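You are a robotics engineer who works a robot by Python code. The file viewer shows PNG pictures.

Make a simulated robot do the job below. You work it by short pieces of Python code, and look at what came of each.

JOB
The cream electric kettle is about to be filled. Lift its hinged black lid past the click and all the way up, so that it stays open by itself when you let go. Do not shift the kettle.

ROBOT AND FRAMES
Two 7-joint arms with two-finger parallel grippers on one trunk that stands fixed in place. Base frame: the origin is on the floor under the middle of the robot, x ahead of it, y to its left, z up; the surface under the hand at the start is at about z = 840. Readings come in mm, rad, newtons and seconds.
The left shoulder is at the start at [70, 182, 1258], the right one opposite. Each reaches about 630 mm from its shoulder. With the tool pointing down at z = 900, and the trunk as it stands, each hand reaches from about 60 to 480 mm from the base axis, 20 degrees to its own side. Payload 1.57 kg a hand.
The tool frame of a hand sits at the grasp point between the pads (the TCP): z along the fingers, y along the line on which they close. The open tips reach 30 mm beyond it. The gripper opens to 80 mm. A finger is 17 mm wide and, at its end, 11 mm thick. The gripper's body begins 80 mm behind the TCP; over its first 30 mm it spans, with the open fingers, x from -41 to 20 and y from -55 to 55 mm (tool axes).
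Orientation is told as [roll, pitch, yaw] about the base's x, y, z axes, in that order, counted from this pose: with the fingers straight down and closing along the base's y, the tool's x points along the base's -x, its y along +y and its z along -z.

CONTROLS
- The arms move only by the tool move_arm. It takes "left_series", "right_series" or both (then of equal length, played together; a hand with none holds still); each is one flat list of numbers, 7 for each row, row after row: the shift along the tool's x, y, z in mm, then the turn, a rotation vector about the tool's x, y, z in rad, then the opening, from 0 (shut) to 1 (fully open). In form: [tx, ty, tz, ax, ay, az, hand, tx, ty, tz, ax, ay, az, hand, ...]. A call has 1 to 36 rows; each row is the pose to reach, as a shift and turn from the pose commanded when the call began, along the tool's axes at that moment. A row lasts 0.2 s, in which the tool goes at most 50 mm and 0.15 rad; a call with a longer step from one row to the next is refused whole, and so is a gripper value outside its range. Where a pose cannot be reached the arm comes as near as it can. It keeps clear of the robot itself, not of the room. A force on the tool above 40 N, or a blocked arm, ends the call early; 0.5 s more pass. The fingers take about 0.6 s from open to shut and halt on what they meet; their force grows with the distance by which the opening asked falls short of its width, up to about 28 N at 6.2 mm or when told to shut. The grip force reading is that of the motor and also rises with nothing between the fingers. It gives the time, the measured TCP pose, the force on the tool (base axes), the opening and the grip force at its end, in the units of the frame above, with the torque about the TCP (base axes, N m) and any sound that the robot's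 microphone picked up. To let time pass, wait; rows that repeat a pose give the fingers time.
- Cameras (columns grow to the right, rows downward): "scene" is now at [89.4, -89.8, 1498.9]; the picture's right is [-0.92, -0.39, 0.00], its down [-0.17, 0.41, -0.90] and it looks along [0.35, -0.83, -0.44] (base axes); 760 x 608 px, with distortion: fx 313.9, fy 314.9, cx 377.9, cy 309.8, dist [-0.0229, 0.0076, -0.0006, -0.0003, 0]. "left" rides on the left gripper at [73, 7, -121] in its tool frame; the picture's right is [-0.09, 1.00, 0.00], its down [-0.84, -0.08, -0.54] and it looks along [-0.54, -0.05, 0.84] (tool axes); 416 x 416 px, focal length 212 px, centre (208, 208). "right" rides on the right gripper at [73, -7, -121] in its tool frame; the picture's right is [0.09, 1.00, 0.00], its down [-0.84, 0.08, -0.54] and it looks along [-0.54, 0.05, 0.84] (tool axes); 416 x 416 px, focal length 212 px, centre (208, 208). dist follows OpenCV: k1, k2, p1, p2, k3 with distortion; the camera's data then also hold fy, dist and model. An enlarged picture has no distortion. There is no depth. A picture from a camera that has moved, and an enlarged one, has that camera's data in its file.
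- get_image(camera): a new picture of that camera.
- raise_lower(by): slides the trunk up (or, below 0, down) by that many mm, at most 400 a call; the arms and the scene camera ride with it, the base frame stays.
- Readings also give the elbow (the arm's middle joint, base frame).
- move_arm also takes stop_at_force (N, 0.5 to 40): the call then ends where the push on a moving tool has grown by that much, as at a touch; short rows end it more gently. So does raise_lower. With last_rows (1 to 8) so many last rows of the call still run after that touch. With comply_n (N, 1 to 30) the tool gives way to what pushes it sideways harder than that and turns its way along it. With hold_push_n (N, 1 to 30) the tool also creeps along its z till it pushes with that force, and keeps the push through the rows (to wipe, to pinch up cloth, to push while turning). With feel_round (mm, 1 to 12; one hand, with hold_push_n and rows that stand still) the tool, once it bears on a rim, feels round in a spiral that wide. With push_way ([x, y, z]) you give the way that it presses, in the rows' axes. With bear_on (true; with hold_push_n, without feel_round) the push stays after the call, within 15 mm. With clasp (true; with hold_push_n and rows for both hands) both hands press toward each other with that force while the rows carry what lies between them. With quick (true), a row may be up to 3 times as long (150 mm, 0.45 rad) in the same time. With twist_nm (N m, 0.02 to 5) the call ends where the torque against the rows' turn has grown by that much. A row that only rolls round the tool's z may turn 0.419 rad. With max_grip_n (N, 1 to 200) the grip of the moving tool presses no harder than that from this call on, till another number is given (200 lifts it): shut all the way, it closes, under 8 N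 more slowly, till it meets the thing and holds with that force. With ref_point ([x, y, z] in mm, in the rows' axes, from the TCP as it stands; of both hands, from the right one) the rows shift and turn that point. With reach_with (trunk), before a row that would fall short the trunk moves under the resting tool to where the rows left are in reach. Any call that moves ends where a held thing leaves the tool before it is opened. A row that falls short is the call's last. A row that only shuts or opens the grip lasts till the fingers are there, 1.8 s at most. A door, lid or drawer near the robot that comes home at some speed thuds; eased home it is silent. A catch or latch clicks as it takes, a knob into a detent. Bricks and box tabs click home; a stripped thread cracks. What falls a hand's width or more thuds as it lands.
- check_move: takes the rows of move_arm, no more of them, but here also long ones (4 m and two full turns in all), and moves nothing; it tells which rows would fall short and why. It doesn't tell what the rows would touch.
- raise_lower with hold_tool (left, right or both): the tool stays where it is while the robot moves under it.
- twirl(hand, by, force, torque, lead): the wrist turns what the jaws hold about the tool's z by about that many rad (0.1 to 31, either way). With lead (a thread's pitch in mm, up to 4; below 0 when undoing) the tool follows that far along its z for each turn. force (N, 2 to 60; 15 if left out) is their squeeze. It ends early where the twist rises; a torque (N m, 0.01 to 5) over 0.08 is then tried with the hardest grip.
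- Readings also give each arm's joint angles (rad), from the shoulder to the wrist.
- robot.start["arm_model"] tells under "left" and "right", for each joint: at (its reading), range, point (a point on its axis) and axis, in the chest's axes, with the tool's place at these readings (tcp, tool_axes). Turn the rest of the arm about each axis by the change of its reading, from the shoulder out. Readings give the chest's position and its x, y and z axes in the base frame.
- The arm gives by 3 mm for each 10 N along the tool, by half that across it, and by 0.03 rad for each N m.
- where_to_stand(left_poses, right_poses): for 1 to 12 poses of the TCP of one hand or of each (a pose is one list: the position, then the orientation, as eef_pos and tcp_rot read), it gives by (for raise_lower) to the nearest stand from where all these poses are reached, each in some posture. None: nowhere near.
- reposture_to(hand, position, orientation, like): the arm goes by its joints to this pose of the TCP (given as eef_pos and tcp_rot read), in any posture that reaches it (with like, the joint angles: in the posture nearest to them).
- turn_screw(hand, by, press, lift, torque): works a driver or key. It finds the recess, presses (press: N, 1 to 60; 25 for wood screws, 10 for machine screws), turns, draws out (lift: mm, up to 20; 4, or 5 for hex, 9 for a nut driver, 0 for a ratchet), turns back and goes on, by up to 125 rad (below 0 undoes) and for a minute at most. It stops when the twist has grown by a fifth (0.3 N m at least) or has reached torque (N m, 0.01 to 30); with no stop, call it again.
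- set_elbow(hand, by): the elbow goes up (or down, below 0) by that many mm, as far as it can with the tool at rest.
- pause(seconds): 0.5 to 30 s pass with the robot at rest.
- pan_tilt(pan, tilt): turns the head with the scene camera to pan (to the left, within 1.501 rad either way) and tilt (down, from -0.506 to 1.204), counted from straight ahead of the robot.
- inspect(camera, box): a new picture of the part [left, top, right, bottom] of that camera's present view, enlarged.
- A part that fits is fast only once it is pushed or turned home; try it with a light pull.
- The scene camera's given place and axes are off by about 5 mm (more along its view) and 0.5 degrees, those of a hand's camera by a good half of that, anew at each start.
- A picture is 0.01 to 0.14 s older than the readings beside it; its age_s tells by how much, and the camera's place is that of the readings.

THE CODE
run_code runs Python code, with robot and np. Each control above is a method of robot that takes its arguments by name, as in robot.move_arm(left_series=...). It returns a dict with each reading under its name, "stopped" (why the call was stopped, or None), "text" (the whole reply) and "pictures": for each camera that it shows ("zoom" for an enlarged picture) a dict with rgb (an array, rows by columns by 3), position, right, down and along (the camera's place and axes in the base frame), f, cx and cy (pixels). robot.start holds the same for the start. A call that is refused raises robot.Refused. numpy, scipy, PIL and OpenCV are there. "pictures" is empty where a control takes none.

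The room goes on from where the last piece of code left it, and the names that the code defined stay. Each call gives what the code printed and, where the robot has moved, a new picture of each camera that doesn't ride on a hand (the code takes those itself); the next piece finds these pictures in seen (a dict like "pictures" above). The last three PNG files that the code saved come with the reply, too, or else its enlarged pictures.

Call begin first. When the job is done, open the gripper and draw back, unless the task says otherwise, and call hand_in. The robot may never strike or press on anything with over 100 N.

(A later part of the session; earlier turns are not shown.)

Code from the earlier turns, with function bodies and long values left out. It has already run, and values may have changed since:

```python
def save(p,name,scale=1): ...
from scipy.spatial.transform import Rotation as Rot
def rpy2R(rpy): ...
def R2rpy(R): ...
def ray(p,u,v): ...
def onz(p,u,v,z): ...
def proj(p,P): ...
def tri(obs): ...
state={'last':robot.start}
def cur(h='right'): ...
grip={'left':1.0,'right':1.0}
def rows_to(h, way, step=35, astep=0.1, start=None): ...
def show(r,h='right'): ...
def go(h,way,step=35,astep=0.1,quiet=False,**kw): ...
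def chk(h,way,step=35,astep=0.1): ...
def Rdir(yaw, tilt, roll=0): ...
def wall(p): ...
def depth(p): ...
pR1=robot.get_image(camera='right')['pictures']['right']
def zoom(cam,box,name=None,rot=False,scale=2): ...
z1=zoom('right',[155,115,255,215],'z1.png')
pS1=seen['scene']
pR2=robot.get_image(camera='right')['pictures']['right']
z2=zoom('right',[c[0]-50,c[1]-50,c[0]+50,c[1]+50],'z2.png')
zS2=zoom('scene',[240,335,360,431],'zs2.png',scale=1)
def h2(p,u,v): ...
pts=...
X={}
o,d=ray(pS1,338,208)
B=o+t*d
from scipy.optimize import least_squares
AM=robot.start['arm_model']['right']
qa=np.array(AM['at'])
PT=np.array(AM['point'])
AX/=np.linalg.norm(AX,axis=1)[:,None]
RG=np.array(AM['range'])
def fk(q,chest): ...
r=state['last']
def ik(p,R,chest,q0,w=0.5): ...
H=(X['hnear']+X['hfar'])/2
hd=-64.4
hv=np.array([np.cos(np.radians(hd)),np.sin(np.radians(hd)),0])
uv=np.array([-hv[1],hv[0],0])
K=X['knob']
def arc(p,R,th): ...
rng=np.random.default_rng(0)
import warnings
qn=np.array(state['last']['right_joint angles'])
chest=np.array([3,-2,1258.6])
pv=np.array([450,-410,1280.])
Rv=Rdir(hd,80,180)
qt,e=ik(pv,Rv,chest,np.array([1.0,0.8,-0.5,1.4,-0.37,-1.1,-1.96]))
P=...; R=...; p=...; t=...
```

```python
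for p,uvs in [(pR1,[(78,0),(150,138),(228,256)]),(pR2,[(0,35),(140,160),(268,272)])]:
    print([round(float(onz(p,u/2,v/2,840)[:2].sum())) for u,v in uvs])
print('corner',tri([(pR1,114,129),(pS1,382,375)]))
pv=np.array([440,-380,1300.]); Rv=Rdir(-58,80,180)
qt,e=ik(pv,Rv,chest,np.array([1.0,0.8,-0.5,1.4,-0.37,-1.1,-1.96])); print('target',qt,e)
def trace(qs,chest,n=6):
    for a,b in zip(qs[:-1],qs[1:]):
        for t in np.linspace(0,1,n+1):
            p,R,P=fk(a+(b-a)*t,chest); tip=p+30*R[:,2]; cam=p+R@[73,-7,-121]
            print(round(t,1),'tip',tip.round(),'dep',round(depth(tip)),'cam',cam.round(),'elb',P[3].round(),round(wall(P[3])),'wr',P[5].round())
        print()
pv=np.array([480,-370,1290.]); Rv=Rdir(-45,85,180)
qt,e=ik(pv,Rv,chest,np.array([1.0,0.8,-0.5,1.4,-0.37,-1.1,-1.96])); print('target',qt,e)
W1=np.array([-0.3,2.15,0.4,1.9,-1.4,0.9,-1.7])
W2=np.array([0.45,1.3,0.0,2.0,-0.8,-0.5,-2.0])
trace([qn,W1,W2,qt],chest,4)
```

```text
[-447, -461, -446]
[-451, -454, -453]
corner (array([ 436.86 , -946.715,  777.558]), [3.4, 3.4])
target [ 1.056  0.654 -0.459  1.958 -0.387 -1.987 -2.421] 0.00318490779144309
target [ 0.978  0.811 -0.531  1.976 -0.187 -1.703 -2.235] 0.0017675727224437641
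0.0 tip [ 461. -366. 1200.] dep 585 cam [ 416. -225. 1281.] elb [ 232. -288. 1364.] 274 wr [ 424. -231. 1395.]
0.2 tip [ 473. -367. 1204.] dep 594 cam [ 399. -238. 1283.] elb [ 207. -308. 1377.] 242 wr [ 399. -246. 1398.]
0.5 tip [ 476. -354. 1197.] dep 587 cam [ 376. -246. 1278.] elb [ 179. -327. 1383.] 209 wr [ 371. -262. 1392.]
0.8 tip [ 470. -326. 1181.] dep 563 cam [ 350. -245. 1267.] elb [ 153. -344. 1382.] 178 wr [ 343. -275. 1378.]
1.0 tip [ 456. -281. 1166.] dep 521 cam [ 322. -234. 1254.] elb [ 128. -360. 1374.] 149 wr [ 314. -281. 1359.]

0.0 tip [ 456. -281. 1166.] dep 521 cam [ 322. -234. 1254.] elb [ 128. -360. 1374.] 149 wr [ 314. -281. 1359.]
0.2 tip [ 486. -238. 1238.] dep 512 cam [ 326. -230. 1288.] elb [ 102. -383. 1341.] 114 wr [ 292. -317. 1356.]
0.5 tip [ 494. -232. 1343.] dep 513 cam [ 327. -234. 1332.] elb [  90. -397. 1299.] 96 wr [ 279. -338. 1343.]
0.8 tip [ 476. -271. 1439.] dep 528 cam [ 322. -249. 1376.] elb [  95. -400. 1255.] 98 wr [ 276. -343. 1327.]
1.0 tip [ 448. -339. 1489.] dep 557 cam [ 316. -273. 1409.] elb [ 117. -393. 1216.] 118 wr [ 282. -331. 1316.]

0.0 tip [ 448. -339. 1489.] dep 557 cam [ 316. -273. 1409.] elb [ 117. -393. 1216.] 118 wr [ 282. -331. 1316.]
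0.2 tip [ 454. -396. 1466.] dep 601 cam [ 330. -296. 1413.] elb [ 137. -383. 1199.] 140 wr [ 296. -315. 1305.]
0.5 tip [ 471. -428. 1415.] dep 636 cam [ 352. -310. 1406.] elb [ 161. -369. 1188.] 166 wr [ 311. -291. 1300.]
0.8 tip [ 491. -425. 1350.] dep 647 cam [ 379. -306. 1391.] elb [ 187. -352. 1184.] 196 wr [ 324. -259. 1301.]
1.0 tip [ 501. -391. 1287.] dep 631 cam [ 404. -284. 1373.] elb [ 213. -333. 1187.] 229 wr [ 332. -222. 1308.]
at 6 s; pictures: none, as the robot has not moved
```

```python
pv=np.array([500,-300,1250.]); Rv=Rdir(-20,80,180)
qt,e=ik(pv,Rv,chest,np.array([1.0,0.8,-0.5,1.9,-0.37,-1.1,-1.96])); print('target',qt,e)
trace([W2,qt],chest,5)
def goq(q):
    ch=np.array(state['last']['chest position'])
    p,R,_=fk(q,ch)
    r=robot.reposture_to(hand='right',position=[float(x) for x in p],orientation=[float(x) for x in R2rpy(R)],like=[float(x) for x in q])
    state['last']=r; show(r); print('wall',wall(r['right_elbow'])); return r
r=goq(W1)
if np.abs(np.array(r['right_joint angles'])-W1).max()<0.3:
    r=goq((W1+W2)/2)
```

```text
target [ 0.855  0.977 -0.544  2.142  0.173 -1.413 -2.149] 0.0016282911317198182
0.0 tip [ 448. -339. 1489.] dep 557 cam [ 316. -273. 1409.] elb [ 117. -393. 1216.] 118 wr [ 282. -331. 1316.]
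0.2 tip [ 463. -363. 1464.] dep 584 cam [ 326. -283. 1410.] elb [ 128. -388. 1207.] 130 wr [ 289. -315. 1305.]
0.4 tip [ 485. -376. 1423.] dep 609 cam [ 342. -290. 1403.] elb [ 140. -381. 1199.] 143 wr [ 296. -297. 1297.]
0.6 tip [ 508. -371. 1368.] dep 621 cam [ 362. -290. 1389.] elb [ 154. -374. 1193.] 158 wr [ 301. -276. 1292.]
0.8 tip [ 524. -348. 1307.] dep 617 cam [ 384. -279. 1368.] elb [ 168. -366. 1189.] 174 wr [ 304. -253. 1288.]
1.0 tip [ 528. -310. 1245.] dep 592 cam [ 402. -257. 1343.] elb [ 183. -357. 1187.] 190 wr [ 306. -229. 1286.]

stopped None | pos [438.5, -281.7, 1190.7] rot [0.481, -0.426, -0.896] F [-0.3, -0.6, -0.1] M [0.01, 0.04, 0.01] open 79.9 gf 0.1 
 elbow [125.0, -361.6, 1372.7] q [-0.295, 2.14, 0.415, 1.908, -1.408, 0.92, -1.696] chest [3.5, -2.6, 1258.9]
wall 145.94683963690338
stopped None | pos [467.3, -246.2, 1343.7] rot [1.568, -0.064, -1.112] F [0.3, 0.3, 1.5] M [0.04, 0.0, 0.0] open 79.9 gf 0.1 
 elbow [82.7, -393.8, 1318.9] q [0.152, 1.834, 0.063, 1.957, -0.63, 0.122, -2.25] chest [3.4, -1.7, 1257.8]
wall 93.2673844385056
at 10 s; pictures: scene
```

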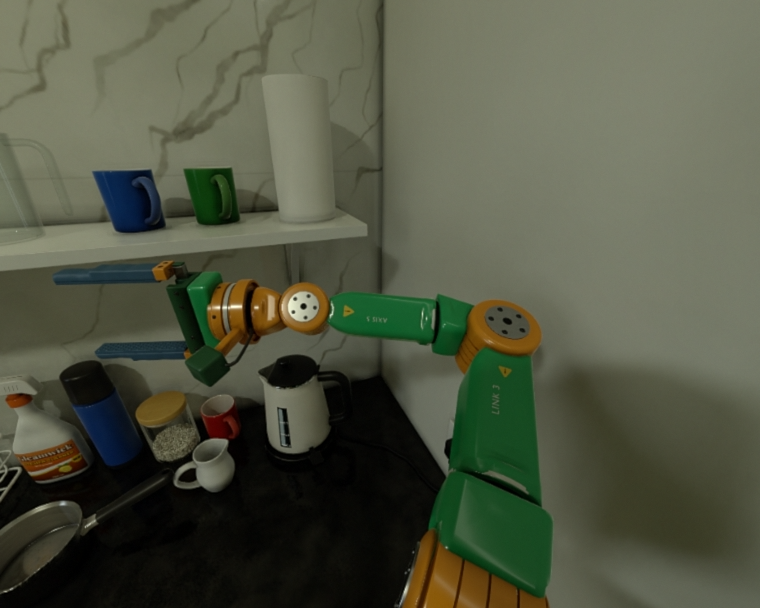

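```python
pS3=seen['scene']
zS3=zoom('scene',[240,335,360,431],'zs3.png',scale=1)
zS3b=zoom('scene',[215,335,385,471],'zs3b.png',scale=1)
r=goq(W2)
if np.abs(np.array(r['right_joint angles'])-W2).max()<0.4:
    r=goq(qt)
```

```text
stopped None | pos [428.3, -337.3, 1467.8] rot [2.507, 0.475, -1.062] F [-0.5, 0.5, -0.3] M [0.02, 0.03, -0.01] open 79.9 gf 0.1 
 elbow [88.0, -392.4, 1321.4] q [0.086, 1.852, -0.01, 2.021, -0.885, -0.951, -1.452] chest [3.6, -2.8, 1260.4]
wall 98.0049998724555
at 11 s; pictures: scene, zs3.png, zs3b.png
```

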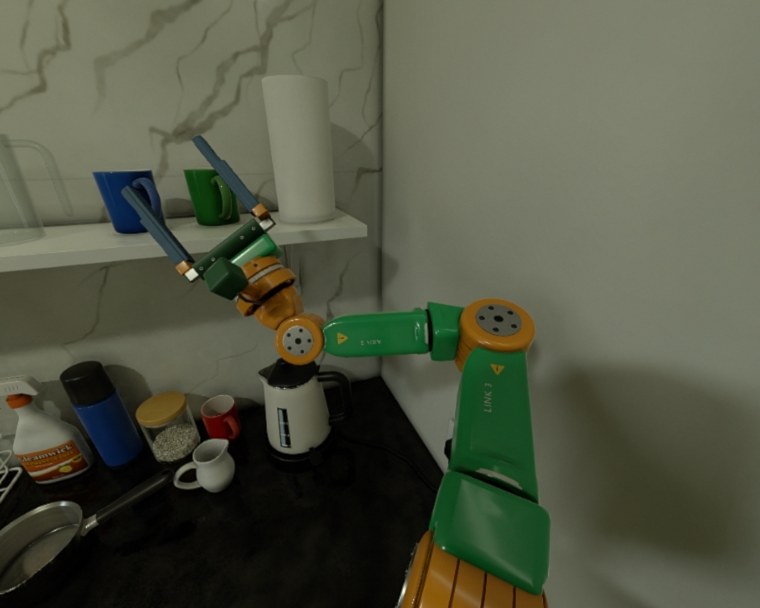

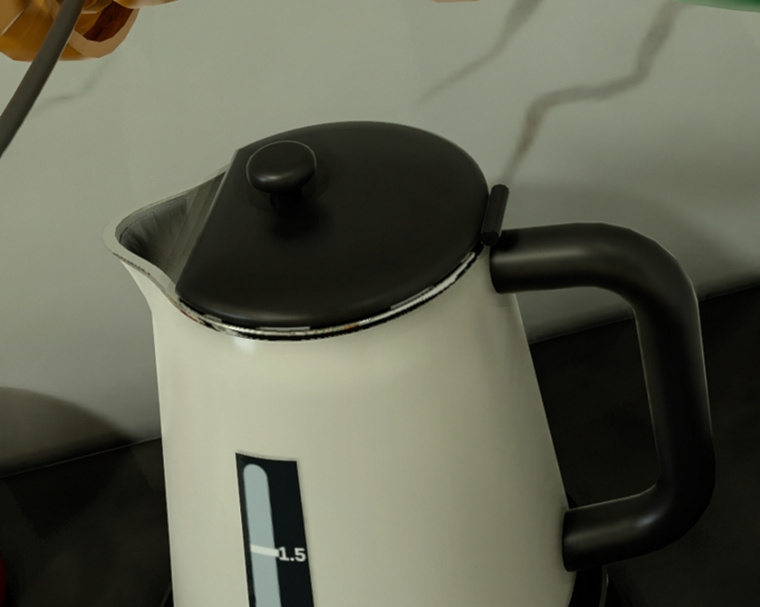

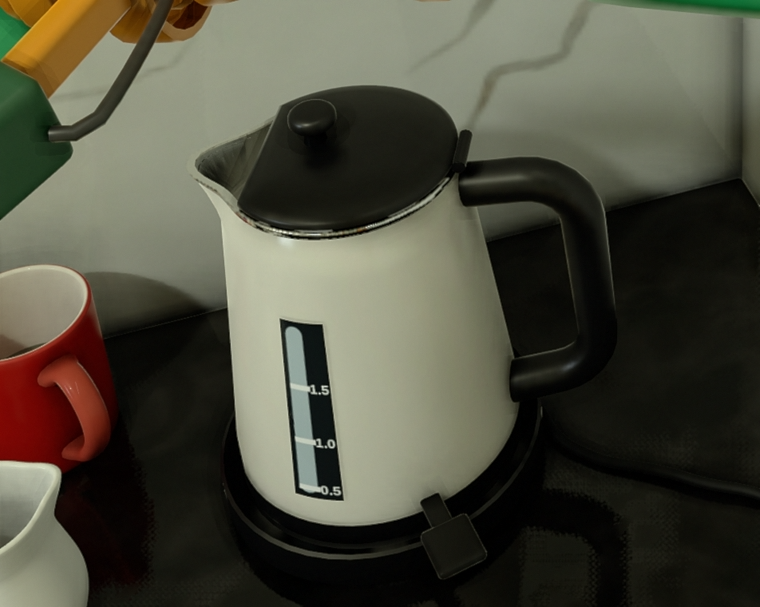

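```python
qn=np.array(state['last']['right_joint angles'])
trace([qn,qt],chest,5)
qb,e=ik(pv,Rv,chest,qn); print(qb,e); trace([qn,qb],chest,5)
```

```text
0.0 tip [ 447. -334. 1490.] dep 552 cam [ 314. -269. 1411.] elb [  88. -392. 1321.] 98 wr [ 280. -327. 1317.]
0.2 tip [ 439. -407. 1460.] dep 598 cam [ 316. -306. 1406.] elb [  88. -399. 1284.] 93 wr [ 277. -330. 1301.]
0.4 tip [ 448. -446. 1405.] dep 632 cam [ 328. -329. 1391.] elb [  99. -400. 1249.] 101 wr [ 282. -320. 1286.]
0.6 tip [ 472. -443. 1341.] dep 647 cam [ 350. -331. 1371.] elb [ 120. -392. 1219.] 121 wr [ 290. -299. 1278.]
0.8 tip [ 503. -395. 1284.] dep 635 cam [ 378. -307. 1353.] elb [ 149. -378. 1198.] 152 wr [ 300. -268. 1278.]
1.0 tip [ 528. -310. 1245.] dep 592 cam [ 402. -257. 1343.] elb [ 183. -357. 1187.] 190 wr [ 306. -229. 1286.]

[-0.525  2.285  0.38   2.142  0.361 -1.103 -1.078] 0.004367290568397647
0.0 tip [ 447. -334. 1490.] dep 552 cam [ 314. -269. 1411.] elb [  88. -392. 1321.] 98 wr [ 280. -327. 1317.]
0.2 tip [ 473. -342. 1463.] dep 577 cam [ 328. -272. 1416.] elb [  96. -385. 1338.] 109 wr [ 285. -313. 1318.]
0.4 tip [ 498. -343. 1424.] dep 595 cam [ 347. -272. 1413.] elb [ 108. -377. 1353.] 123 wr [ 290. -296. 1315.]
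0.6 tip [ 519. -338. 1374.] dep 606 cam [ 367. -270. 1400.] elb [ 124. -367. 1365.] 142 wr [ 296. -276. 1309.]
0.8 tip [ 530. -327. 1313.] dep 606 cam [ 387. -265. 1376.] elb [ 143. -355. 1374.] 163 wr [ 302. -253. 1299.]
1.0 tip [ 528. -310. 1245.] dep 592 cam [ 402. -257. 1343.] elb [ 164. -341. 1378.] 188 wr [ 306. -229. 1286.]
at 11 s; pictures: none, as the robot has not moved
```

```python
r=robot.set_elbow(hand='right',by=-135); state['last']=r; show(r); print(wall(r['right_elbow']))
qn=np.array(r['right_joint angles'])
trace([qn,qt],chest,5)
```

```text
stopped None | pos [428.0, -338.3, 1466.4] rot [2.509, 0.472, -1.061] F [-0.1, -0.1, -0.3] M [0.0, -0.01, 0.0] open 79.9 gf 0.1 
 elbow [97.0, -400.4, 1272.7] q [-0.351, 1.609, 0.597, 2.021, -0.888, -0.749, -1.672] chest [3.7, -2.9, 1260.4]
98.71210665364204
0.0 tip [ 446. -336. 1490.] dep 553 cam [ 314. -270. 1410.] elb [  96. -400. 1272.] 98 wr [ 280. -328. 1317.]
0.2 tip [ 439. -409. 1459.] dep 599 cam [ 314. -310. 1406.] elb [  91. -400. 1246.] 94 wr [ 274. -334. 1301.]
0.4 tip [ 447. -449. 1403.] dep 633 cam [ 324. -335. 1390.] elb [  99. -396. 1219.] 103 wr [ 277. -327. 1285.]
0.6 tip [ 472. -444. 1339.] dep 648 cam [ 347. -337. 1369.] elb [ 119. -387. 1198.] 124 wr [ 287. -305. 1276.]
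0.8 tip [ 505. -394. 1283.] dep 636 cam [ 376. -311. 1352.] elb [ 149. -374. 1186.] 154 wr [ 298. -272. 1277.]
1.0 tip [ 528. -310. 1245.] dep 592 cam [ 402. -257. 1343.] elb [ 183. -357. 1187.] 190 wr [ 306. -229. 1286.]
at 13 s; pictures: scene
```

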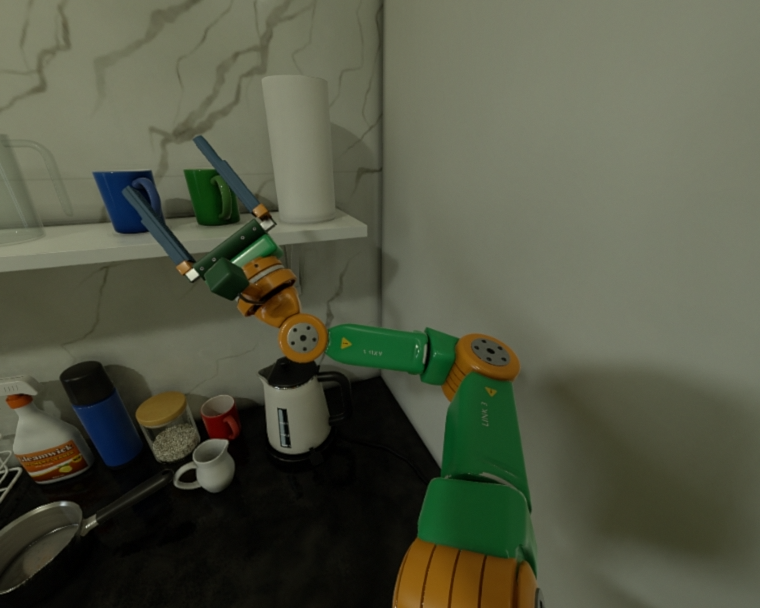

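```python
r=robot.raise_lower(by=-140); state['last']=r; show(r); show(r,'left')
chest=np.array(r['chest position']); qn=np.array(r['right_joint angles'])
trace([qn,qt],chest,5)
```

```text
stopped None | pos [427.0, -337.1, 1327.5] rot [2.509, 0.472, -1.061] F [-0.5, 0.2, -0.4] M [-0.02, -0.01, 0.0] open 79.9 gf 0.1 
 elbow [94.1, -400.9, 1134.5] q [-0.361, 1.609, 0.609, 2.021, -0.888, -0.745, -1.672] chest [1.3, -2.9, 1120.3]
stopped None | pos [379.4, -22.5, 1100.6] rot [0.002, 0.002, 0.0] F [-0.7, 0.5, -0.6] M [0.0, 0.01, 0.03] open 80.2 gf 0.2 
 elbow [247.0, 109.1, 1225.4] q [2.094, -0.23, -1.464, 0.588, -1.253, 1.974, -2.231] chest [1.3, -2.9, 1120.3]
0.0 tip [ 444. -336. 1352.] dep 552 cam [ 312. -270. 1272.] elb [  94. -401. 1134.] 96 wr [ 278. -329. 1179.]
0.2 tip [ 437. -409. 1321.] dep 598 cam [ 312. -311. 1268.] elb [  89. -401. 1107.] 92 wr [ 272. -335. 1163.]
0.4 tip [ 445. -450. 1265.] dep 633 cam [ 322. -336. 1252.] elb [  97. -397. 1081.] 101 wr [ 275. -328. 1147.]
0.6 tip [ 470. -446. 1201.] dep 648 cam [ 345. -339. 1231.] elb [ 117. -388. 1059.] 122 wr [ 285. -306. 1138.]
0.8 tip [ 503. -395. 1145.] dep 635 cam [ 375. -312. 1214.] elb [ 147. -375. 1048.] 152 wr [ 297. -273. 1138.]
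1.0 tip [ 526. -311. 1106.] dep 592 cam [ 401. -258. 1205.] elb [ 181. -358. 1049.] 189 wr [ 304. -230. 1148.]
at 15 s; pictures: scene
```

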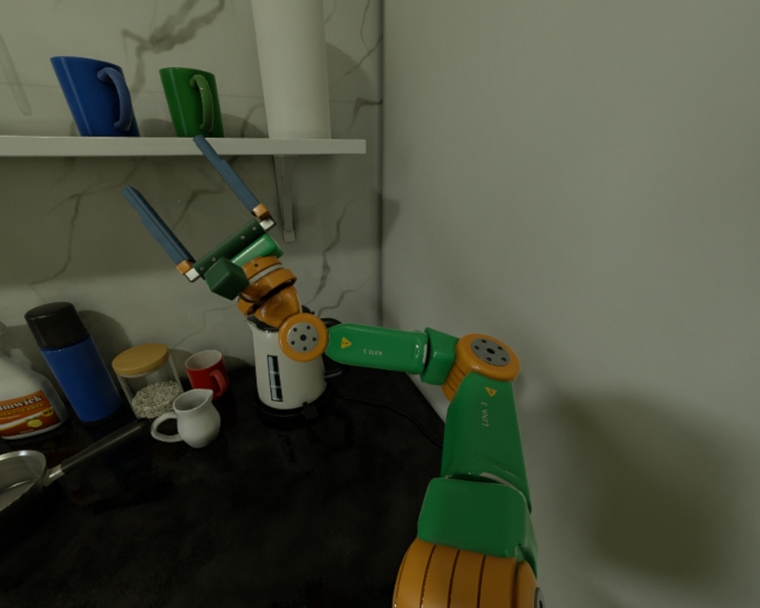

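```python
r=goq(qt)
pR3=robot.get_image(camera='right')['pictures']['right']; save(pR3,'right.png',2)
```

```text
stopped None | pos [497.6, -302.0, 1111.5] rot [-0.008, 1.396, 2.785] F [-0.7, 0.4, 0.3] M [-0.03, -0.06, 0.04] open 79.9 gf 0.0 
 elbow [180.1, -358.0, 1049.8] q [0.852, 0.983, -0.532, 2.168, 0.178, -1.435, -2.15] chest [2.5, -1.5, 1121.0]
wall 187.45400769255374
at 18 s; pictures: scene, right.png
```

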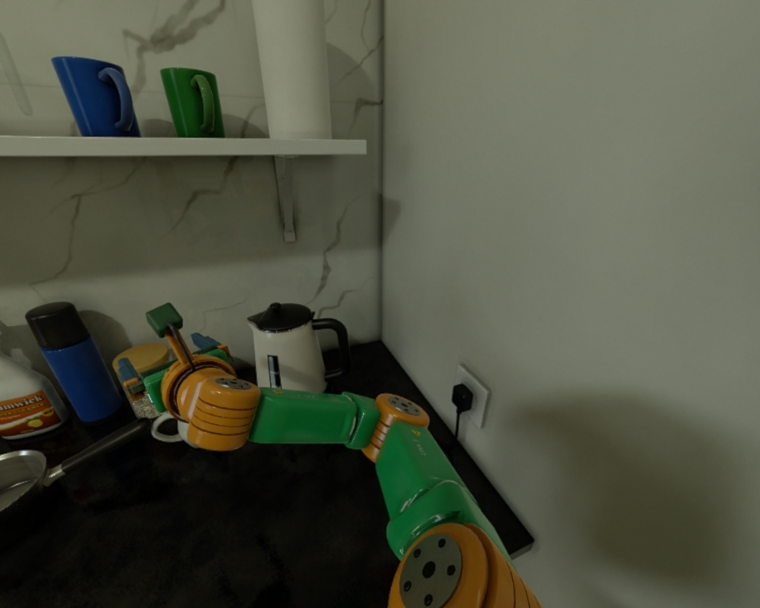

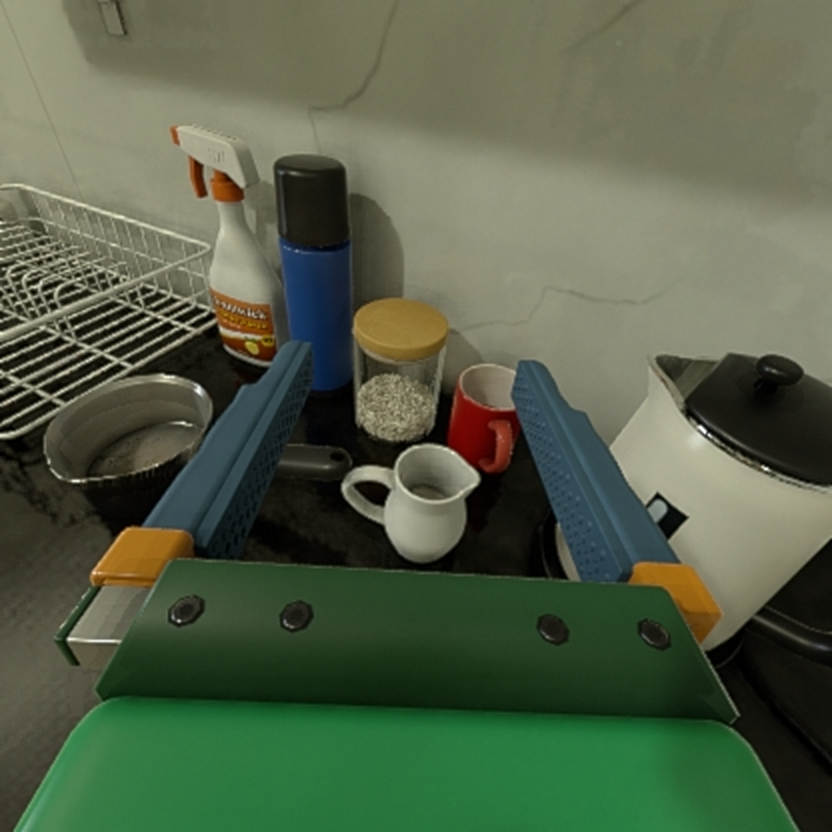

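```python
Rg=Rdir(hd,90,180)
way=[(K-115*hv+[0,0,30],Rg,1)]
chk('right',way)
r=go('right',way)
pR4=robot.get_image(camera='right')['pictures']['right']; save(pR4,'right.png',2)
c=proj(pR4,[505,-545,1065])[0]; print(c)
z4=zoom('right',[c[0]-80,c[1]-80,c[0]+80,c[1]+80],'z4.png')
print(proj(z4,np.array([X[k] for k in X]))*2)
```

```text
every row is in reach
stopped None | pos [463.5, -434.9, 1110.2] rot [-0.261, 1.569, 1.76] F [-1.0, -0.8, 0.0] M [0.0, 0.04, -0.03] open 79.9 gf 0.0 
 elbow [201.1, -334.5, 1040.2] q [0.925, 0.852, -0.688, 1.74, -0.443, -1.731, -1.977] chest [3.0, -1.7, 1121.0]
[214.432 185.264]
[[378.726 354.364]
 [682.726 492.799]
 [658.694 437.536]
 [ 93.737 433.012]
 [226.63  516.414]
 [268.088 353.529]
 [388.827 795.658]
 [291.477 773.556]]
at 20 s; pictures: scene, right.png, z4.png
```

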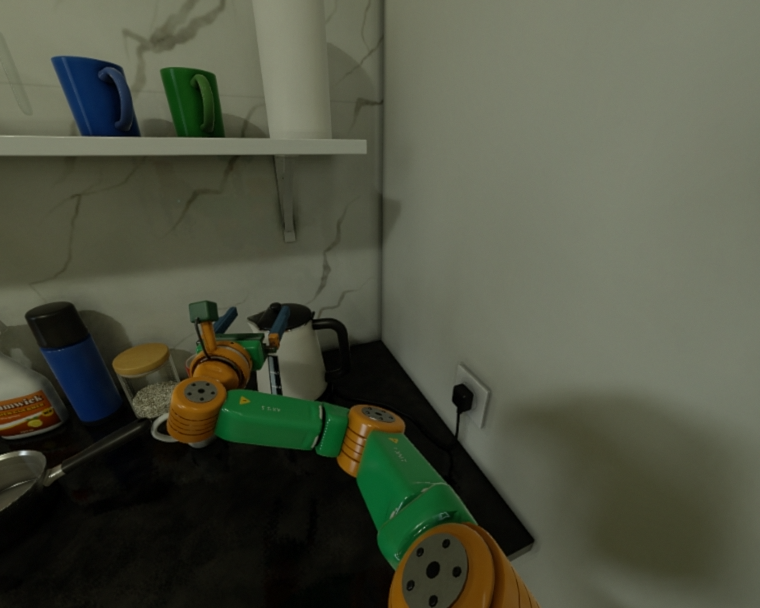

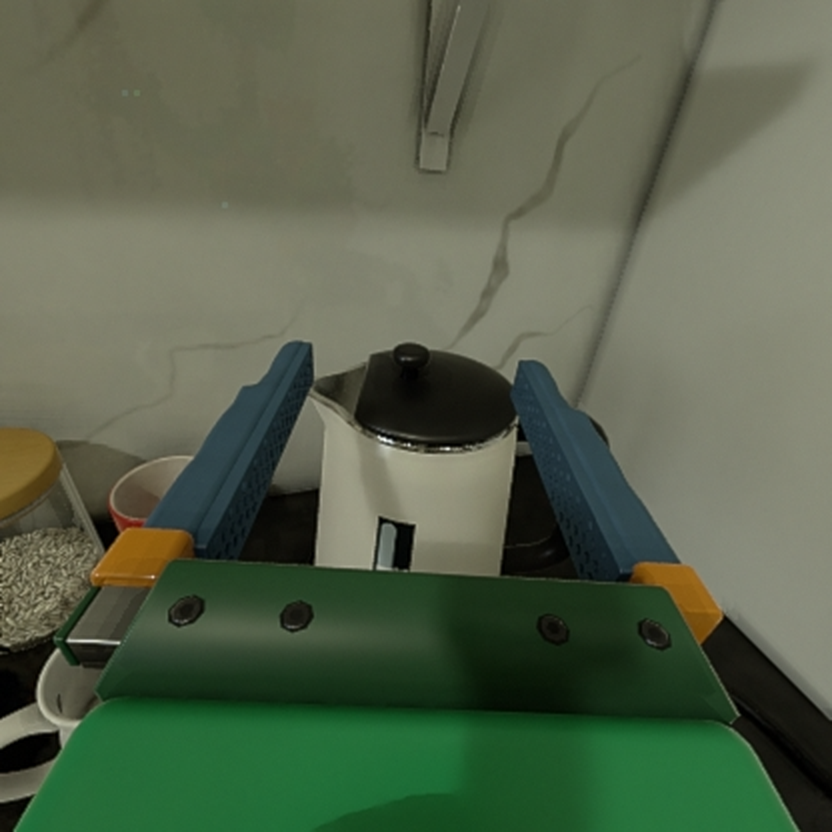

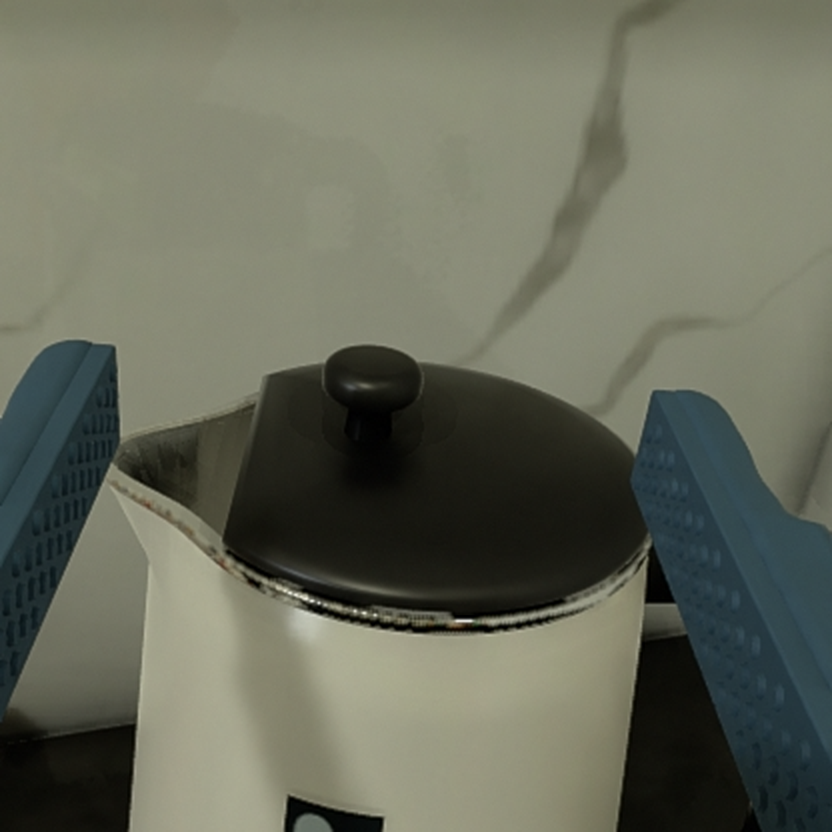

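```python
print({k:v for k,v in z4.items() if k!='rgb'});print({k:v for k,v in pR4.items() if k!='rgb'})
r=go('right',[(K-75*hv-45*uv+[0,0,25],Rdir(hd,85,180),1)])
pR5=robot.get_image(camera='right')['pictures']['right']
c=proj(pR5,[490,-550,1065])[0]; print(c)
z5=zoom('right',[c[0]-70,c[1]-70,c[0]+70,c[1]+70],'z5.png')
r=go('right',[(K-45*hv-40*uv+[0,0,55],Rdir(hd,62,180),1)])
pR6=robot.get_image(camera='right')['pictures']['right']
c=proj(pR6,[490,-550,1065])[0]; print(c)
z6=zoom('right',[c[0]-80,c[1]-80,c[0]+80,c[1]+80],'z6.png')
```

```text
{'position': array([ 418.2, -322.6, 1184.5]), 'right': array([-0.895, -0.435,  0.093]), 'down': array([-0.308,  0.456, -0.835]), 'along': array([ 0.321, -0.776, -0.543]), 'f': 551.5, 'cx': 192.4, 'cy': 267.8, 'age_s': 0.037}
{'position': array([ 418.2, -322.6, 1184.5]), 'right': array([-0.895, -0.435,  0.093]), 'down': array([-0.308,  0.456, -0.835]), 'along': array([ 0.321, -0.776, -0.543]), 'f': 212.1, 'cx': 208.0, 'cy': 208.0, 'age_s': 0.037}
stopped None | pos [441.9, -491.2, 1106.2] rot [-0.041, 1.487, 1.975] F [-0.9, -0.1, 0.5] M [-0.01, -0.01, -0.03] open 79.9 gf 0.1 
 elbow [171.5, -363.6, 1054.5] q [0.831, 1.044, -0.545, 1.758, -0.234, -1.623, -1.96] chest [3.0, -3.5, 1120.9]
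[189.133 190.937]
stopped None | pos [459.4, -513.8, 1136.3] rot [0.005, 1.074, 2.02] F [-1.0, -0.5, 0.5] M [-0.02, -0.04, 0.01] open 79.9 gf 0.1 
 elbow [221.8, -340.3, 1107.2] q [1.356, 0.852, -0.499, 1.251, 0.033, -1.682, -2.4] chest [3.5, -2.8, 1120.0]
[191.727 198.929]
at 22 s; pictures: scene, z5.png, z6.png
```

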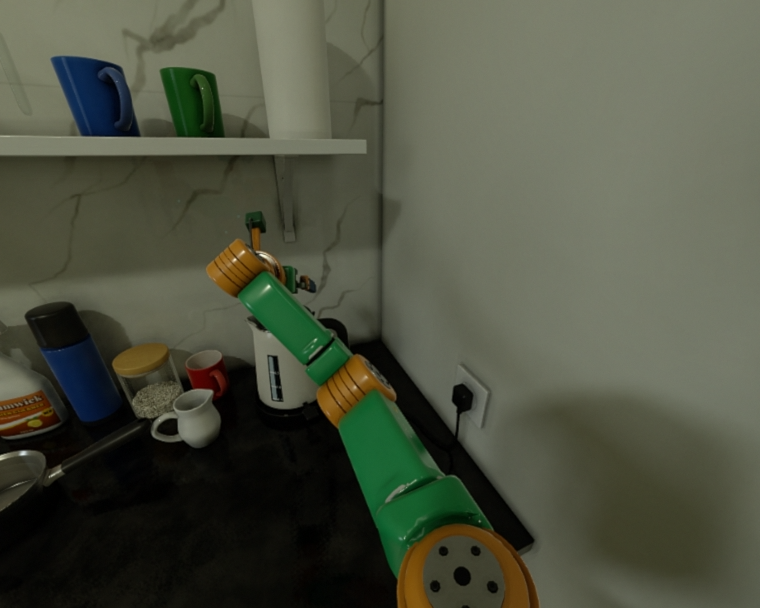

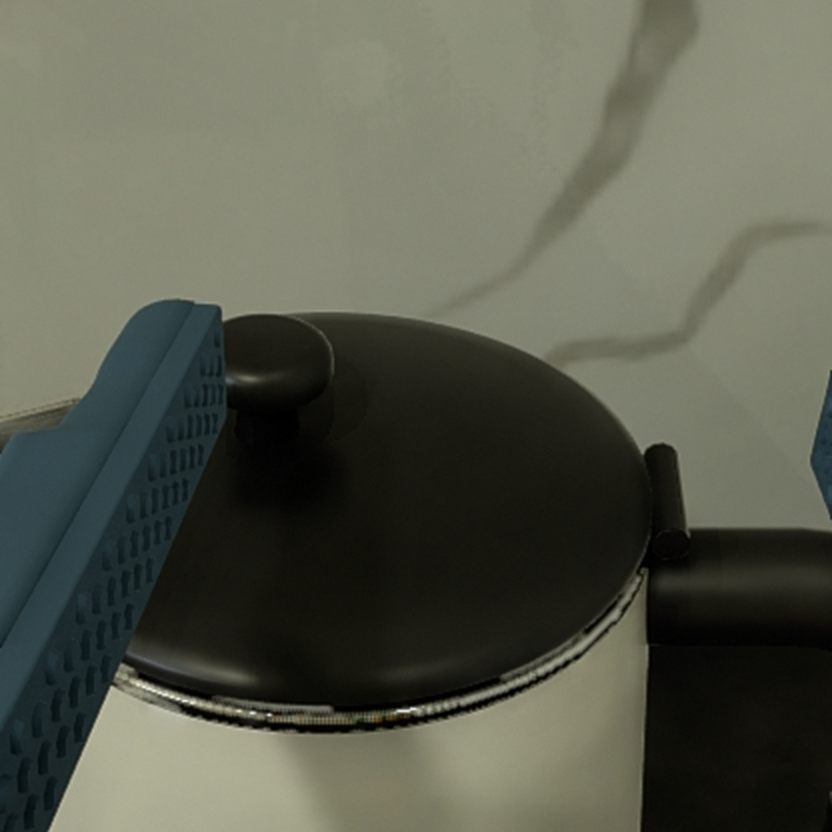

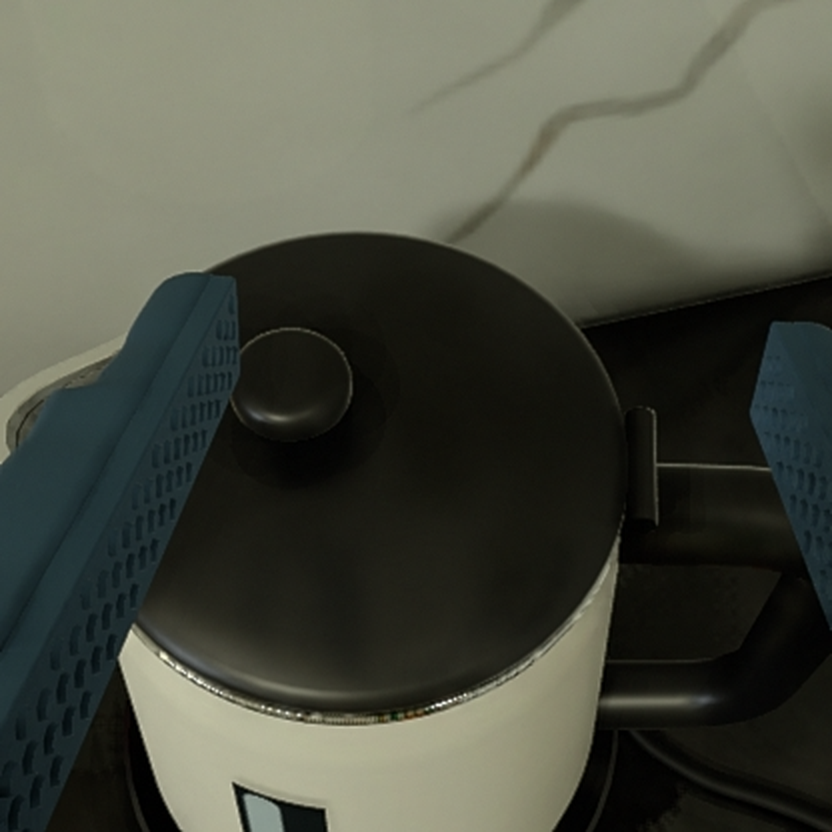

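```python
obs={k:list(v) for k,v in pts.items() if k!='spout'}
obs['knob']+=[h2(z4,373,379),h2(z5,269,364),h2(z6,292,384)]
obs['hnear']+=[h2(z5,672,543),h2(z6,642,523)]
obs['hfar']+=[h2(z5,661,458),h2(z6,641,415)]
obs['cutnear']+=[h2(z4,223,543)]; obs['cutfar']+=[h2(z4,265,377)]
obs['gauge1']+=[h2(z4,383,818),h2(z6,326,808)]; obs['gauge2']+=[h2(z4,287,795),h2(z6,233,782)]
def corr(p,m):
    C=np.stack([p['right'],p['down'],p['along']],1); q=dict(p)
    q['position']=np.array(p['position'])+C@m[:3]; C=C@Rot.from_rotvec(m[3:6]).as_matrix()
    q['right'],q['down'],q['along']=C.T; return q
names=list(obs)
def res(x):
    m=x[:6]; out=[m[:3]/3,m[3:]/0.005]
    for i,k in enumerate(names):
        P=x[6+3*i:9+3*i]
        for p,u,v in obs[k]:
            o,d=ray(corr(p,m),u,v); w=P-o; out.append((w-d*(w@d))/0.5)
    return np.concatenate(out)
s=least_squares(res,np.r_[np.zeros(6),np.concatenate([X[k] for k in names])],x_scale=np.r_[1,1,1,.002,.002,.002,np.ones(3*len(names))])
mnt=s.x[:6]; print('mount',mnt[:3],mnt[3:]*1000,'rms',np.sqrt(np.mean(s.fun[6:]**2))*.5)
sd=np.sqrt(np.diag(np.linalg.inv(s.jac.T@s.jac)))
Y={k:s.x[6+3*i:9+3*i] for i,k in enumerate(names)}
for i,k in enumerate(names): print(k,Y[k],sd[6+3*i:9+3*i],tri([(corr(p,mnt),u,v) for p,u,v in obs[k]])[1])
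for a,b in [('hnear','hfar'),('cutnear','cutfar')]:
    d=Y[b]-Y[a]; print(np.degrees(np.arctan2(d[1],d[0])),np.linalg.norm(d))
H=(Y['hnear']+Y['hfar'])/2; K=Y['knob']; d=K-H; print(np.degrees(np.arctan2(d[1],d[0]))-90,np.hypot(*d[:2]),d[2])
p,R=cur()
for u,v in [(235,278),(240,372),(773,322),(751,410)]:
    for m in [np.zeros(6),mnt]:
        o,d=ray(*h2(corr(z6,m),u,v)); o=R.T@(o-p); d=R.T@d; print(o+d*(30-o[2])/d[2],end=' ')
    print()
```

```text
mount [ 0.799 -1.145 -7.609] [ 2.123 -1.828  4.948] rms 0.3366972125375812
knob [ 514.975 -539.741 1077.026] [0.504 0.78  0.582] [0.7, 0.5, 0.5, 0.4, 0.7]
hnear [ 440.611 -558.949 1054.299] [0.516 0.787 0.754] [0.7, 0.5, 0.5, 0.7]
hfar [ 452.388 -583.778 1054.559] [0.478 0.85  0.795] [0.5, 0.4, 0.6, 0.9]
cutnear [ 524.774 -489.177 1054.597] [0.844 1.187 1.013] [1.1, 0.9, 0.3]
cutfar [ 559.388 -564.408 1056.164] [0.933 1.48  0.963] [0.2, 0.3, 0.4]
gauge1 [ 477.288 -483.336 1000.056] [0.682 0.771 0.774] [0.3, 0.4, 0.5, 0.7]
gauge2 [ 499.493 -478.205  999.922] [0.696 0.774 0.78 ] [0.3, 0.5, 0.5, 0.6]
-64.62312404953663 27.481910279705964
-65.29267555060886 82.82683405820266
-65.21251742537433 75.425198345304 22.597184647557924
[  7.349 -38.927  30.   ] [ 10.521 -40.043  30.   ] 
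[ -8.223 -38.809  30.   ] [ -5.608 -39.996  30.   ] 
[ 7.455 41.154 30.   ] [10.168 43.024 30.   ] 
[-7.822 41.077 30.   ] [-5.662 42.851 30.   ]
at 22 s; pictures: none, as the robot has not moved
```

```python
p6,R6=cur()
tips=[((235,278),(1,-40)),((240,372),(-1,-40)),((773,322),(1,40)),((751,410),(-1,40))]
def fit(obs,views):
    names=list(obs); n=len(names); vid={id(v):i for i,v in enumerate(views)}
    def res(x):
        m=x[:6]; V=x[6+3*n:6+3*n+6*len(views)].reshape(-1,6); w2,zt=x[-2:]
        out=[m[:3]/3,m[3:]/0.005,(V[:,:3]/1.0).ravel(),(V[:,3:]/0.003).ravel(),[(zt-30)/1.0]]
        for i,k in enumerate(names):
            P=x[6+3*i:9+3*i]
            for p,u,v in obs[k]:
                o,d=ray(corr(p,m+V[vid[id(p)]]),u,v); w=P-o; out.append((w-d*(w@d))/0.4)
        for (u,v),(sx,y) in tips:
            o,d=ray(*h2(corr(z6,m),u,v)); w=p6+R6@[sx*w2,y,zt]-o; out.append((w-d*(w@d))/0.3)
        return np.concatenate(out)
    x0=np.r_[np.zeros(6),np.concatenate([X[k] for k in names]),np.zeros(6*len(views)),8,30]
    s=least_squares(res,x0,x_scale='jac')
    print('mount',s.x[:3],s.x[3:6]*1000,'cost',s.cost,s.x[-2:])
    print(s.x[6+3*n:-2].reshape(-1,6)*[1,1,1,1000,1000,1000])
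    Y={k:s.x[6+3*i:9+3*i] for i,k in enumerate(names)}
    for k in Y: print(k,Y[k])
    for a,b in [('hnear','hfar'),('cutnear','cutfar')]:
        d=Y[b]-Y[a]; print(np.degrees(np.arctan2(d[1],d[0])),np.linalg.norm(d),d[2])
    d=Y['knob']-(Y['hnear']+Y['hfar'])/2; print(np.degrees(np.arctan2(d[1],d[0]))-90,np.hypot(*d[:2]),d[2])
    return s.x[:6],Y
mnt,Y=fit(obs,[z1,z2,z4,z5,z6])
```

```text
mount [-1.478  0.393  0.345] [7.036 2.11  2.508] cost 16.236333076506558 [ 7.701 30.751]
[[ 0.216 -0.691  0.089  1.445  0.756 -1.818]
 [ 0.694 -0.687  0.361  3.318  2.11   1.943]
 [ 0.812 -0.013 -0.252 -0.617  1.086 -0.523]
 [ 0.39  -0.398 -0.463  0.905  0.879 -0.106]
 [-0.308 -0.658 -0.41   1.439 -0.886  1.202]]
knob [ 515.696 -540.759 1075.126]
hnear [ 442.881 -560.02  1052.846]
hfar [ 454.504 -584.422 1053.026]
cutnear [ 525.484 -491.473 1052.694]
cutfar [ 559.637 -565.279 1054.17 ]
gauge1 [ 478.942 -486.186  998.564]
gauge2 [ 500.819 -481.097  998.353]
-64.53217097453077 27.029730786353674 0.17975889444824134
-65.16782072938817 81.33807567530732 1.4762831263237786
-64.84715869865093 74.02246182341008 22.189906861267673
at 22 s; pictures: none, as the robot has not moved
```

```python
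hd=-64.9
hv=np.array([np.cos(np.radians(hd)),np.sin(np.radians(hd)),0]); uv=np.array([-hv[1],hv[0],0])
K=Y['knob']; H=(Y['hnear']+Y['hfar'])/2; Rg=Rdir(hd,90,180)
r=go('right',[(K-70*hv+[0,0,35],Rg,0.65)])
r=go('right',[(K-52*hv+[0,0,4],Rg,0.65)],step=10,stop_at_force=4)
def inTool(P):
    p,R=cur(); return R.T@(P-p)
print('knob in tool',inTool(K))
pR7=robot.get_image(camera='right')['pictures']['right']; save(pR7,'right.png',2)
c=proj(pR7,K)[0]
z7=zoom('right',[c[0]-60,c[1]-50,c[0]+60,c[1]+70],'z7.png')
print(proj(corr(z7,mnt),K)*2)
c=proj(seen['scene'],K)[0]
zS7=zoom('scene',[220,275,340,371],'zs7.png',scale=1)
```

```text
stopped None | pos [486.6, -478.6, 1110.5] rot [2.409, 1.561, -1.868] F [-0.2, -0.1, -0.2] M [-0.01, -0.01, -0.01] open 52.1 gf 0.1 
 elbow [209.9, -338.1, 1048.7] q [0.99, 0.855, -0.688, 1.477, -0.422, -1.511, -1.93] chest [3.7, -2.6, 1120.0]
stopped None | pos [492.6, -493.3, 1080.9] rot [-2.467, 1.566, -0.462] F [-0.5, 0.0, -0.1] M [0.0, 0.01, -0.02] open 52.1 gf 0.0 
 elbow [205.0, -335.4, 1039.6] q [0.932, 0.846, -0.696, 1.37, -0.454, -1.417, -1.813] chest [3.6, -2.8, 1120.0]
knob in tool [-5.975 -0.969 52.749]
[[429.848 354.293]]
at 25 s; pictures: scene, right.png, z7.png, zs7.png
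```

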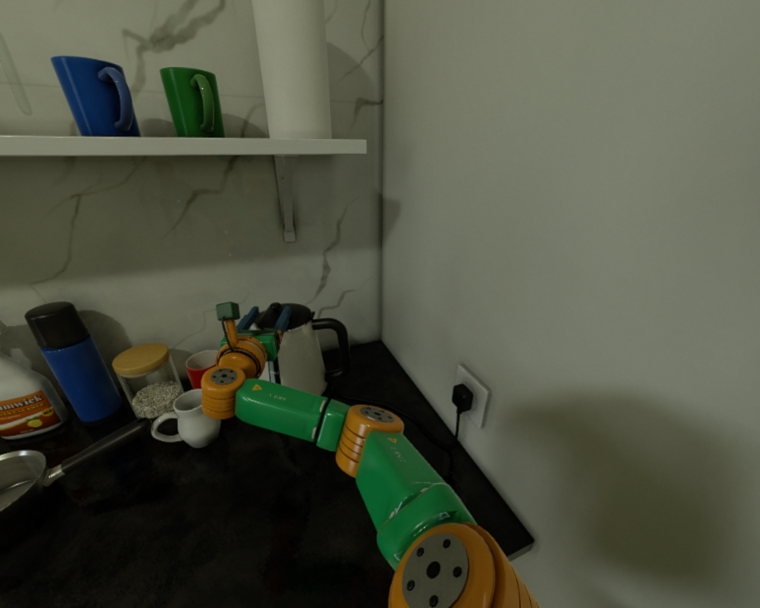

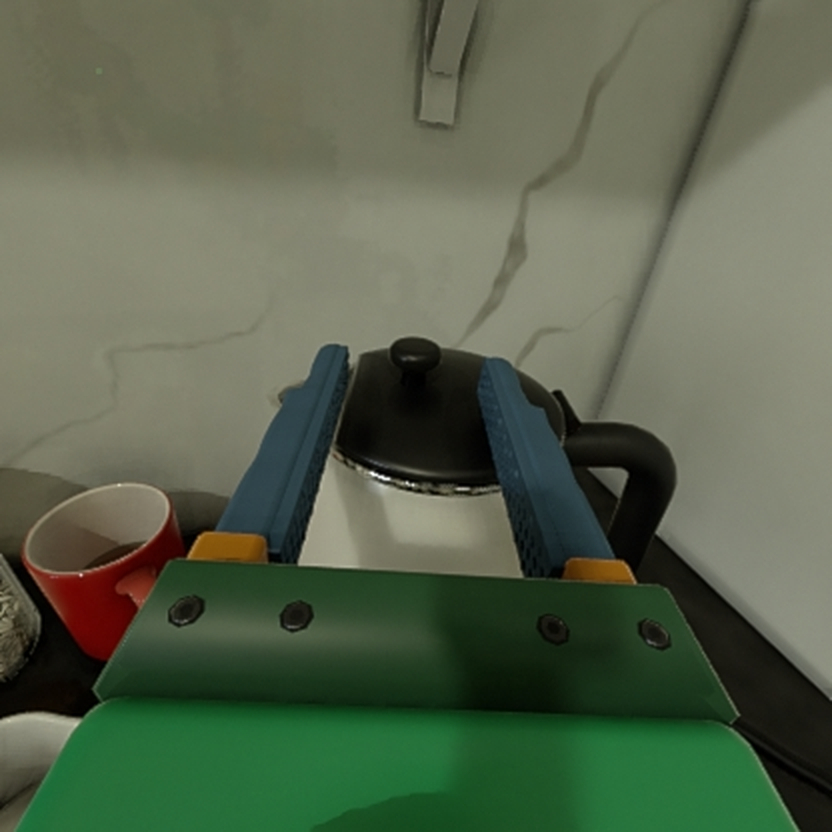

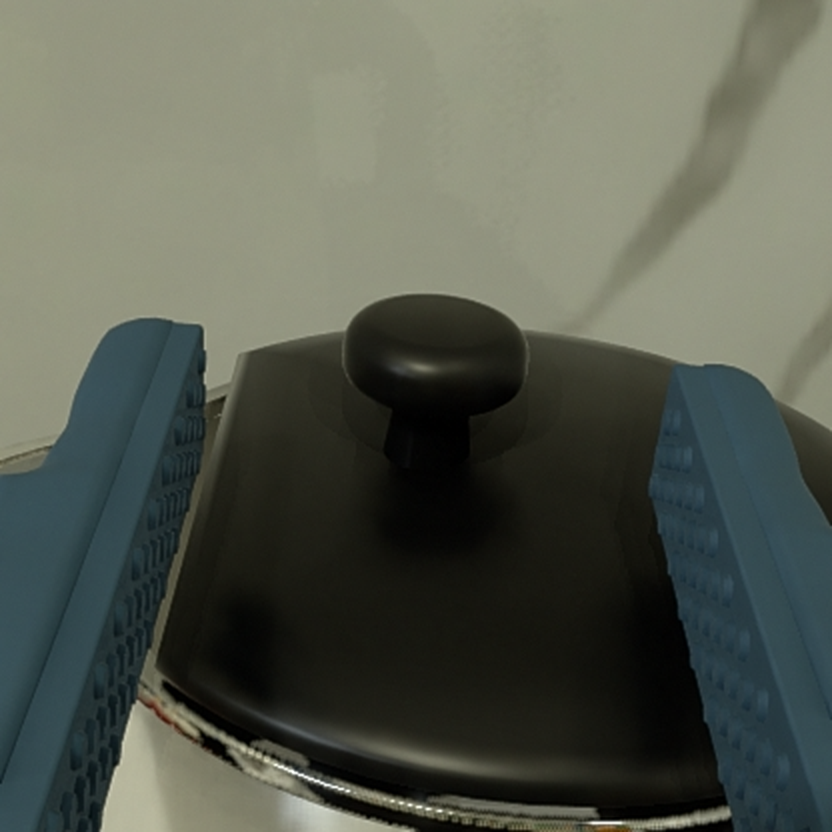

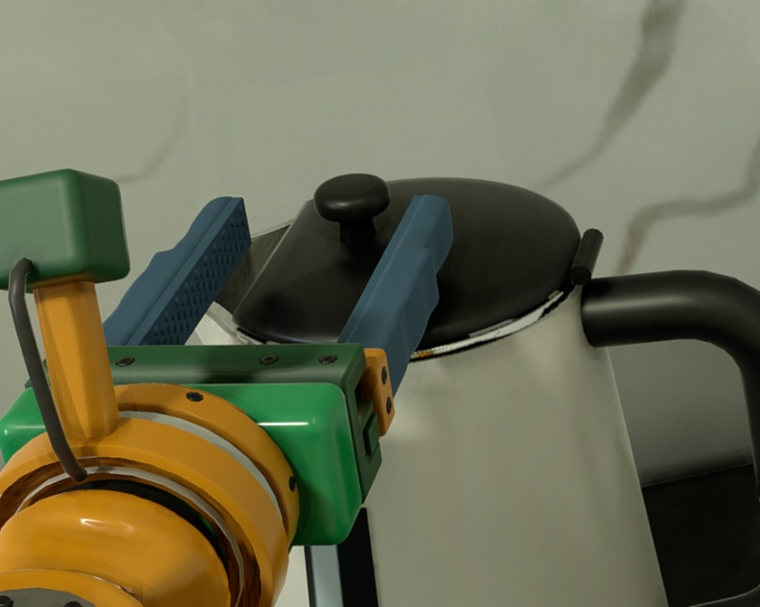

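```python
def rel(rows,quiet=False,**kw):
    r=robot.move_arm(right_series=[float(x) for row in rows for x in row],**kw); state['last']=r; grip['right']=rows[-1][6]
    if not quiet: show(r)
    return r
def force(t=0.6):
    r=robot.pause(seconds=t); state['last']=r; return np.array(r['right_contact_force']),np.array(r['right_moment'])
r=rel([[-5.5*t,0,42*t,0,0,0,0.55] for t in np.linspace(0,1,11)[1:]],stop_at_force=2.5)
print(r['text'])
F0,M0=force(1.5); print(F0,M0)
print('knob in tool',inTool(K))
c=proj(robot.get_image(camera='right')['pictures']['right'],K)[0]
z8=zoom('right',[c[0]-60,c[1]-60,c[0]+60,c[1]+60],'z8.png')
print(proj(corr(z8,mnt),K)*2)
zS8=zoom('scene',[220,275,340,371],'zs8.png',scale=1)
```

```text
stopped None | pos [511.2, -533.5, 1073.1] rot [-2.328, 1.567, -0.31] F [0.2, -0.5, 0.0] M [0.02, 0.01, -0.02] open 44.1 gf 0.0 
 elbow [219.2, -330.2, 1050.7] q [1.025, 0.805, -0.709, 1.061, -0.478, -1.175, -1.758] chest [3.6, -2.9, 1120.0]
time_s: 27.4
left_eef_pos: [379.6, -23.3, 1100.8]
left_tcp_rot: [0.002, 0.002, 0.0]
left_contact_force: [0.6, -0.2, 0.5]
left_moment: [0.01, -0.02, -0.04]
left_opening: 80.2
left_grip_force: 0.0
left_joint angles: [2.086, -0.229, -1.442, 0.595, -1.274, 1.979, -2.222]
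left_elbow: [249.3, 113.9, 1224.8]
right_eef_pos: [511.2, -533.5, 1073.1]
right_tcp_rot: [-2.328, 1.567, -0.31]
right_contact_force: [0.2, -0.5, 0.0]
right_moment: [0.02, 0.01, -0.02]
right_opening: 44.1
right_grip_force: 0.0
right_joint angles: [1.025, 0.805, -0.709, 1.061, -0.478, -1.175, -1.758]
right_elbow: [219.2, -330.2, 1050.7]
right joints allow a turn about the tool's z of: [5.236, -1.396]
trunk travel left (down, up): [-757.0, 183.0]
chest position: [3.6, -2.9, 1120.0]
chest axes: [[1.0, 0.0, -0.0031], [0.0, 1.0, 0.0022], [0.0031, -0.0022, 1.0]]
head pan, tilt: [-1.171, 0.457]
[-1.1  0.6  0.2] [-0.02 -0.04 -0.01]
knob in tool [ 1.794 -0.895  8.498]
[[430.287 428.71 ]]
at 29 s; pictures: scene, z8.png, zs8.png
```

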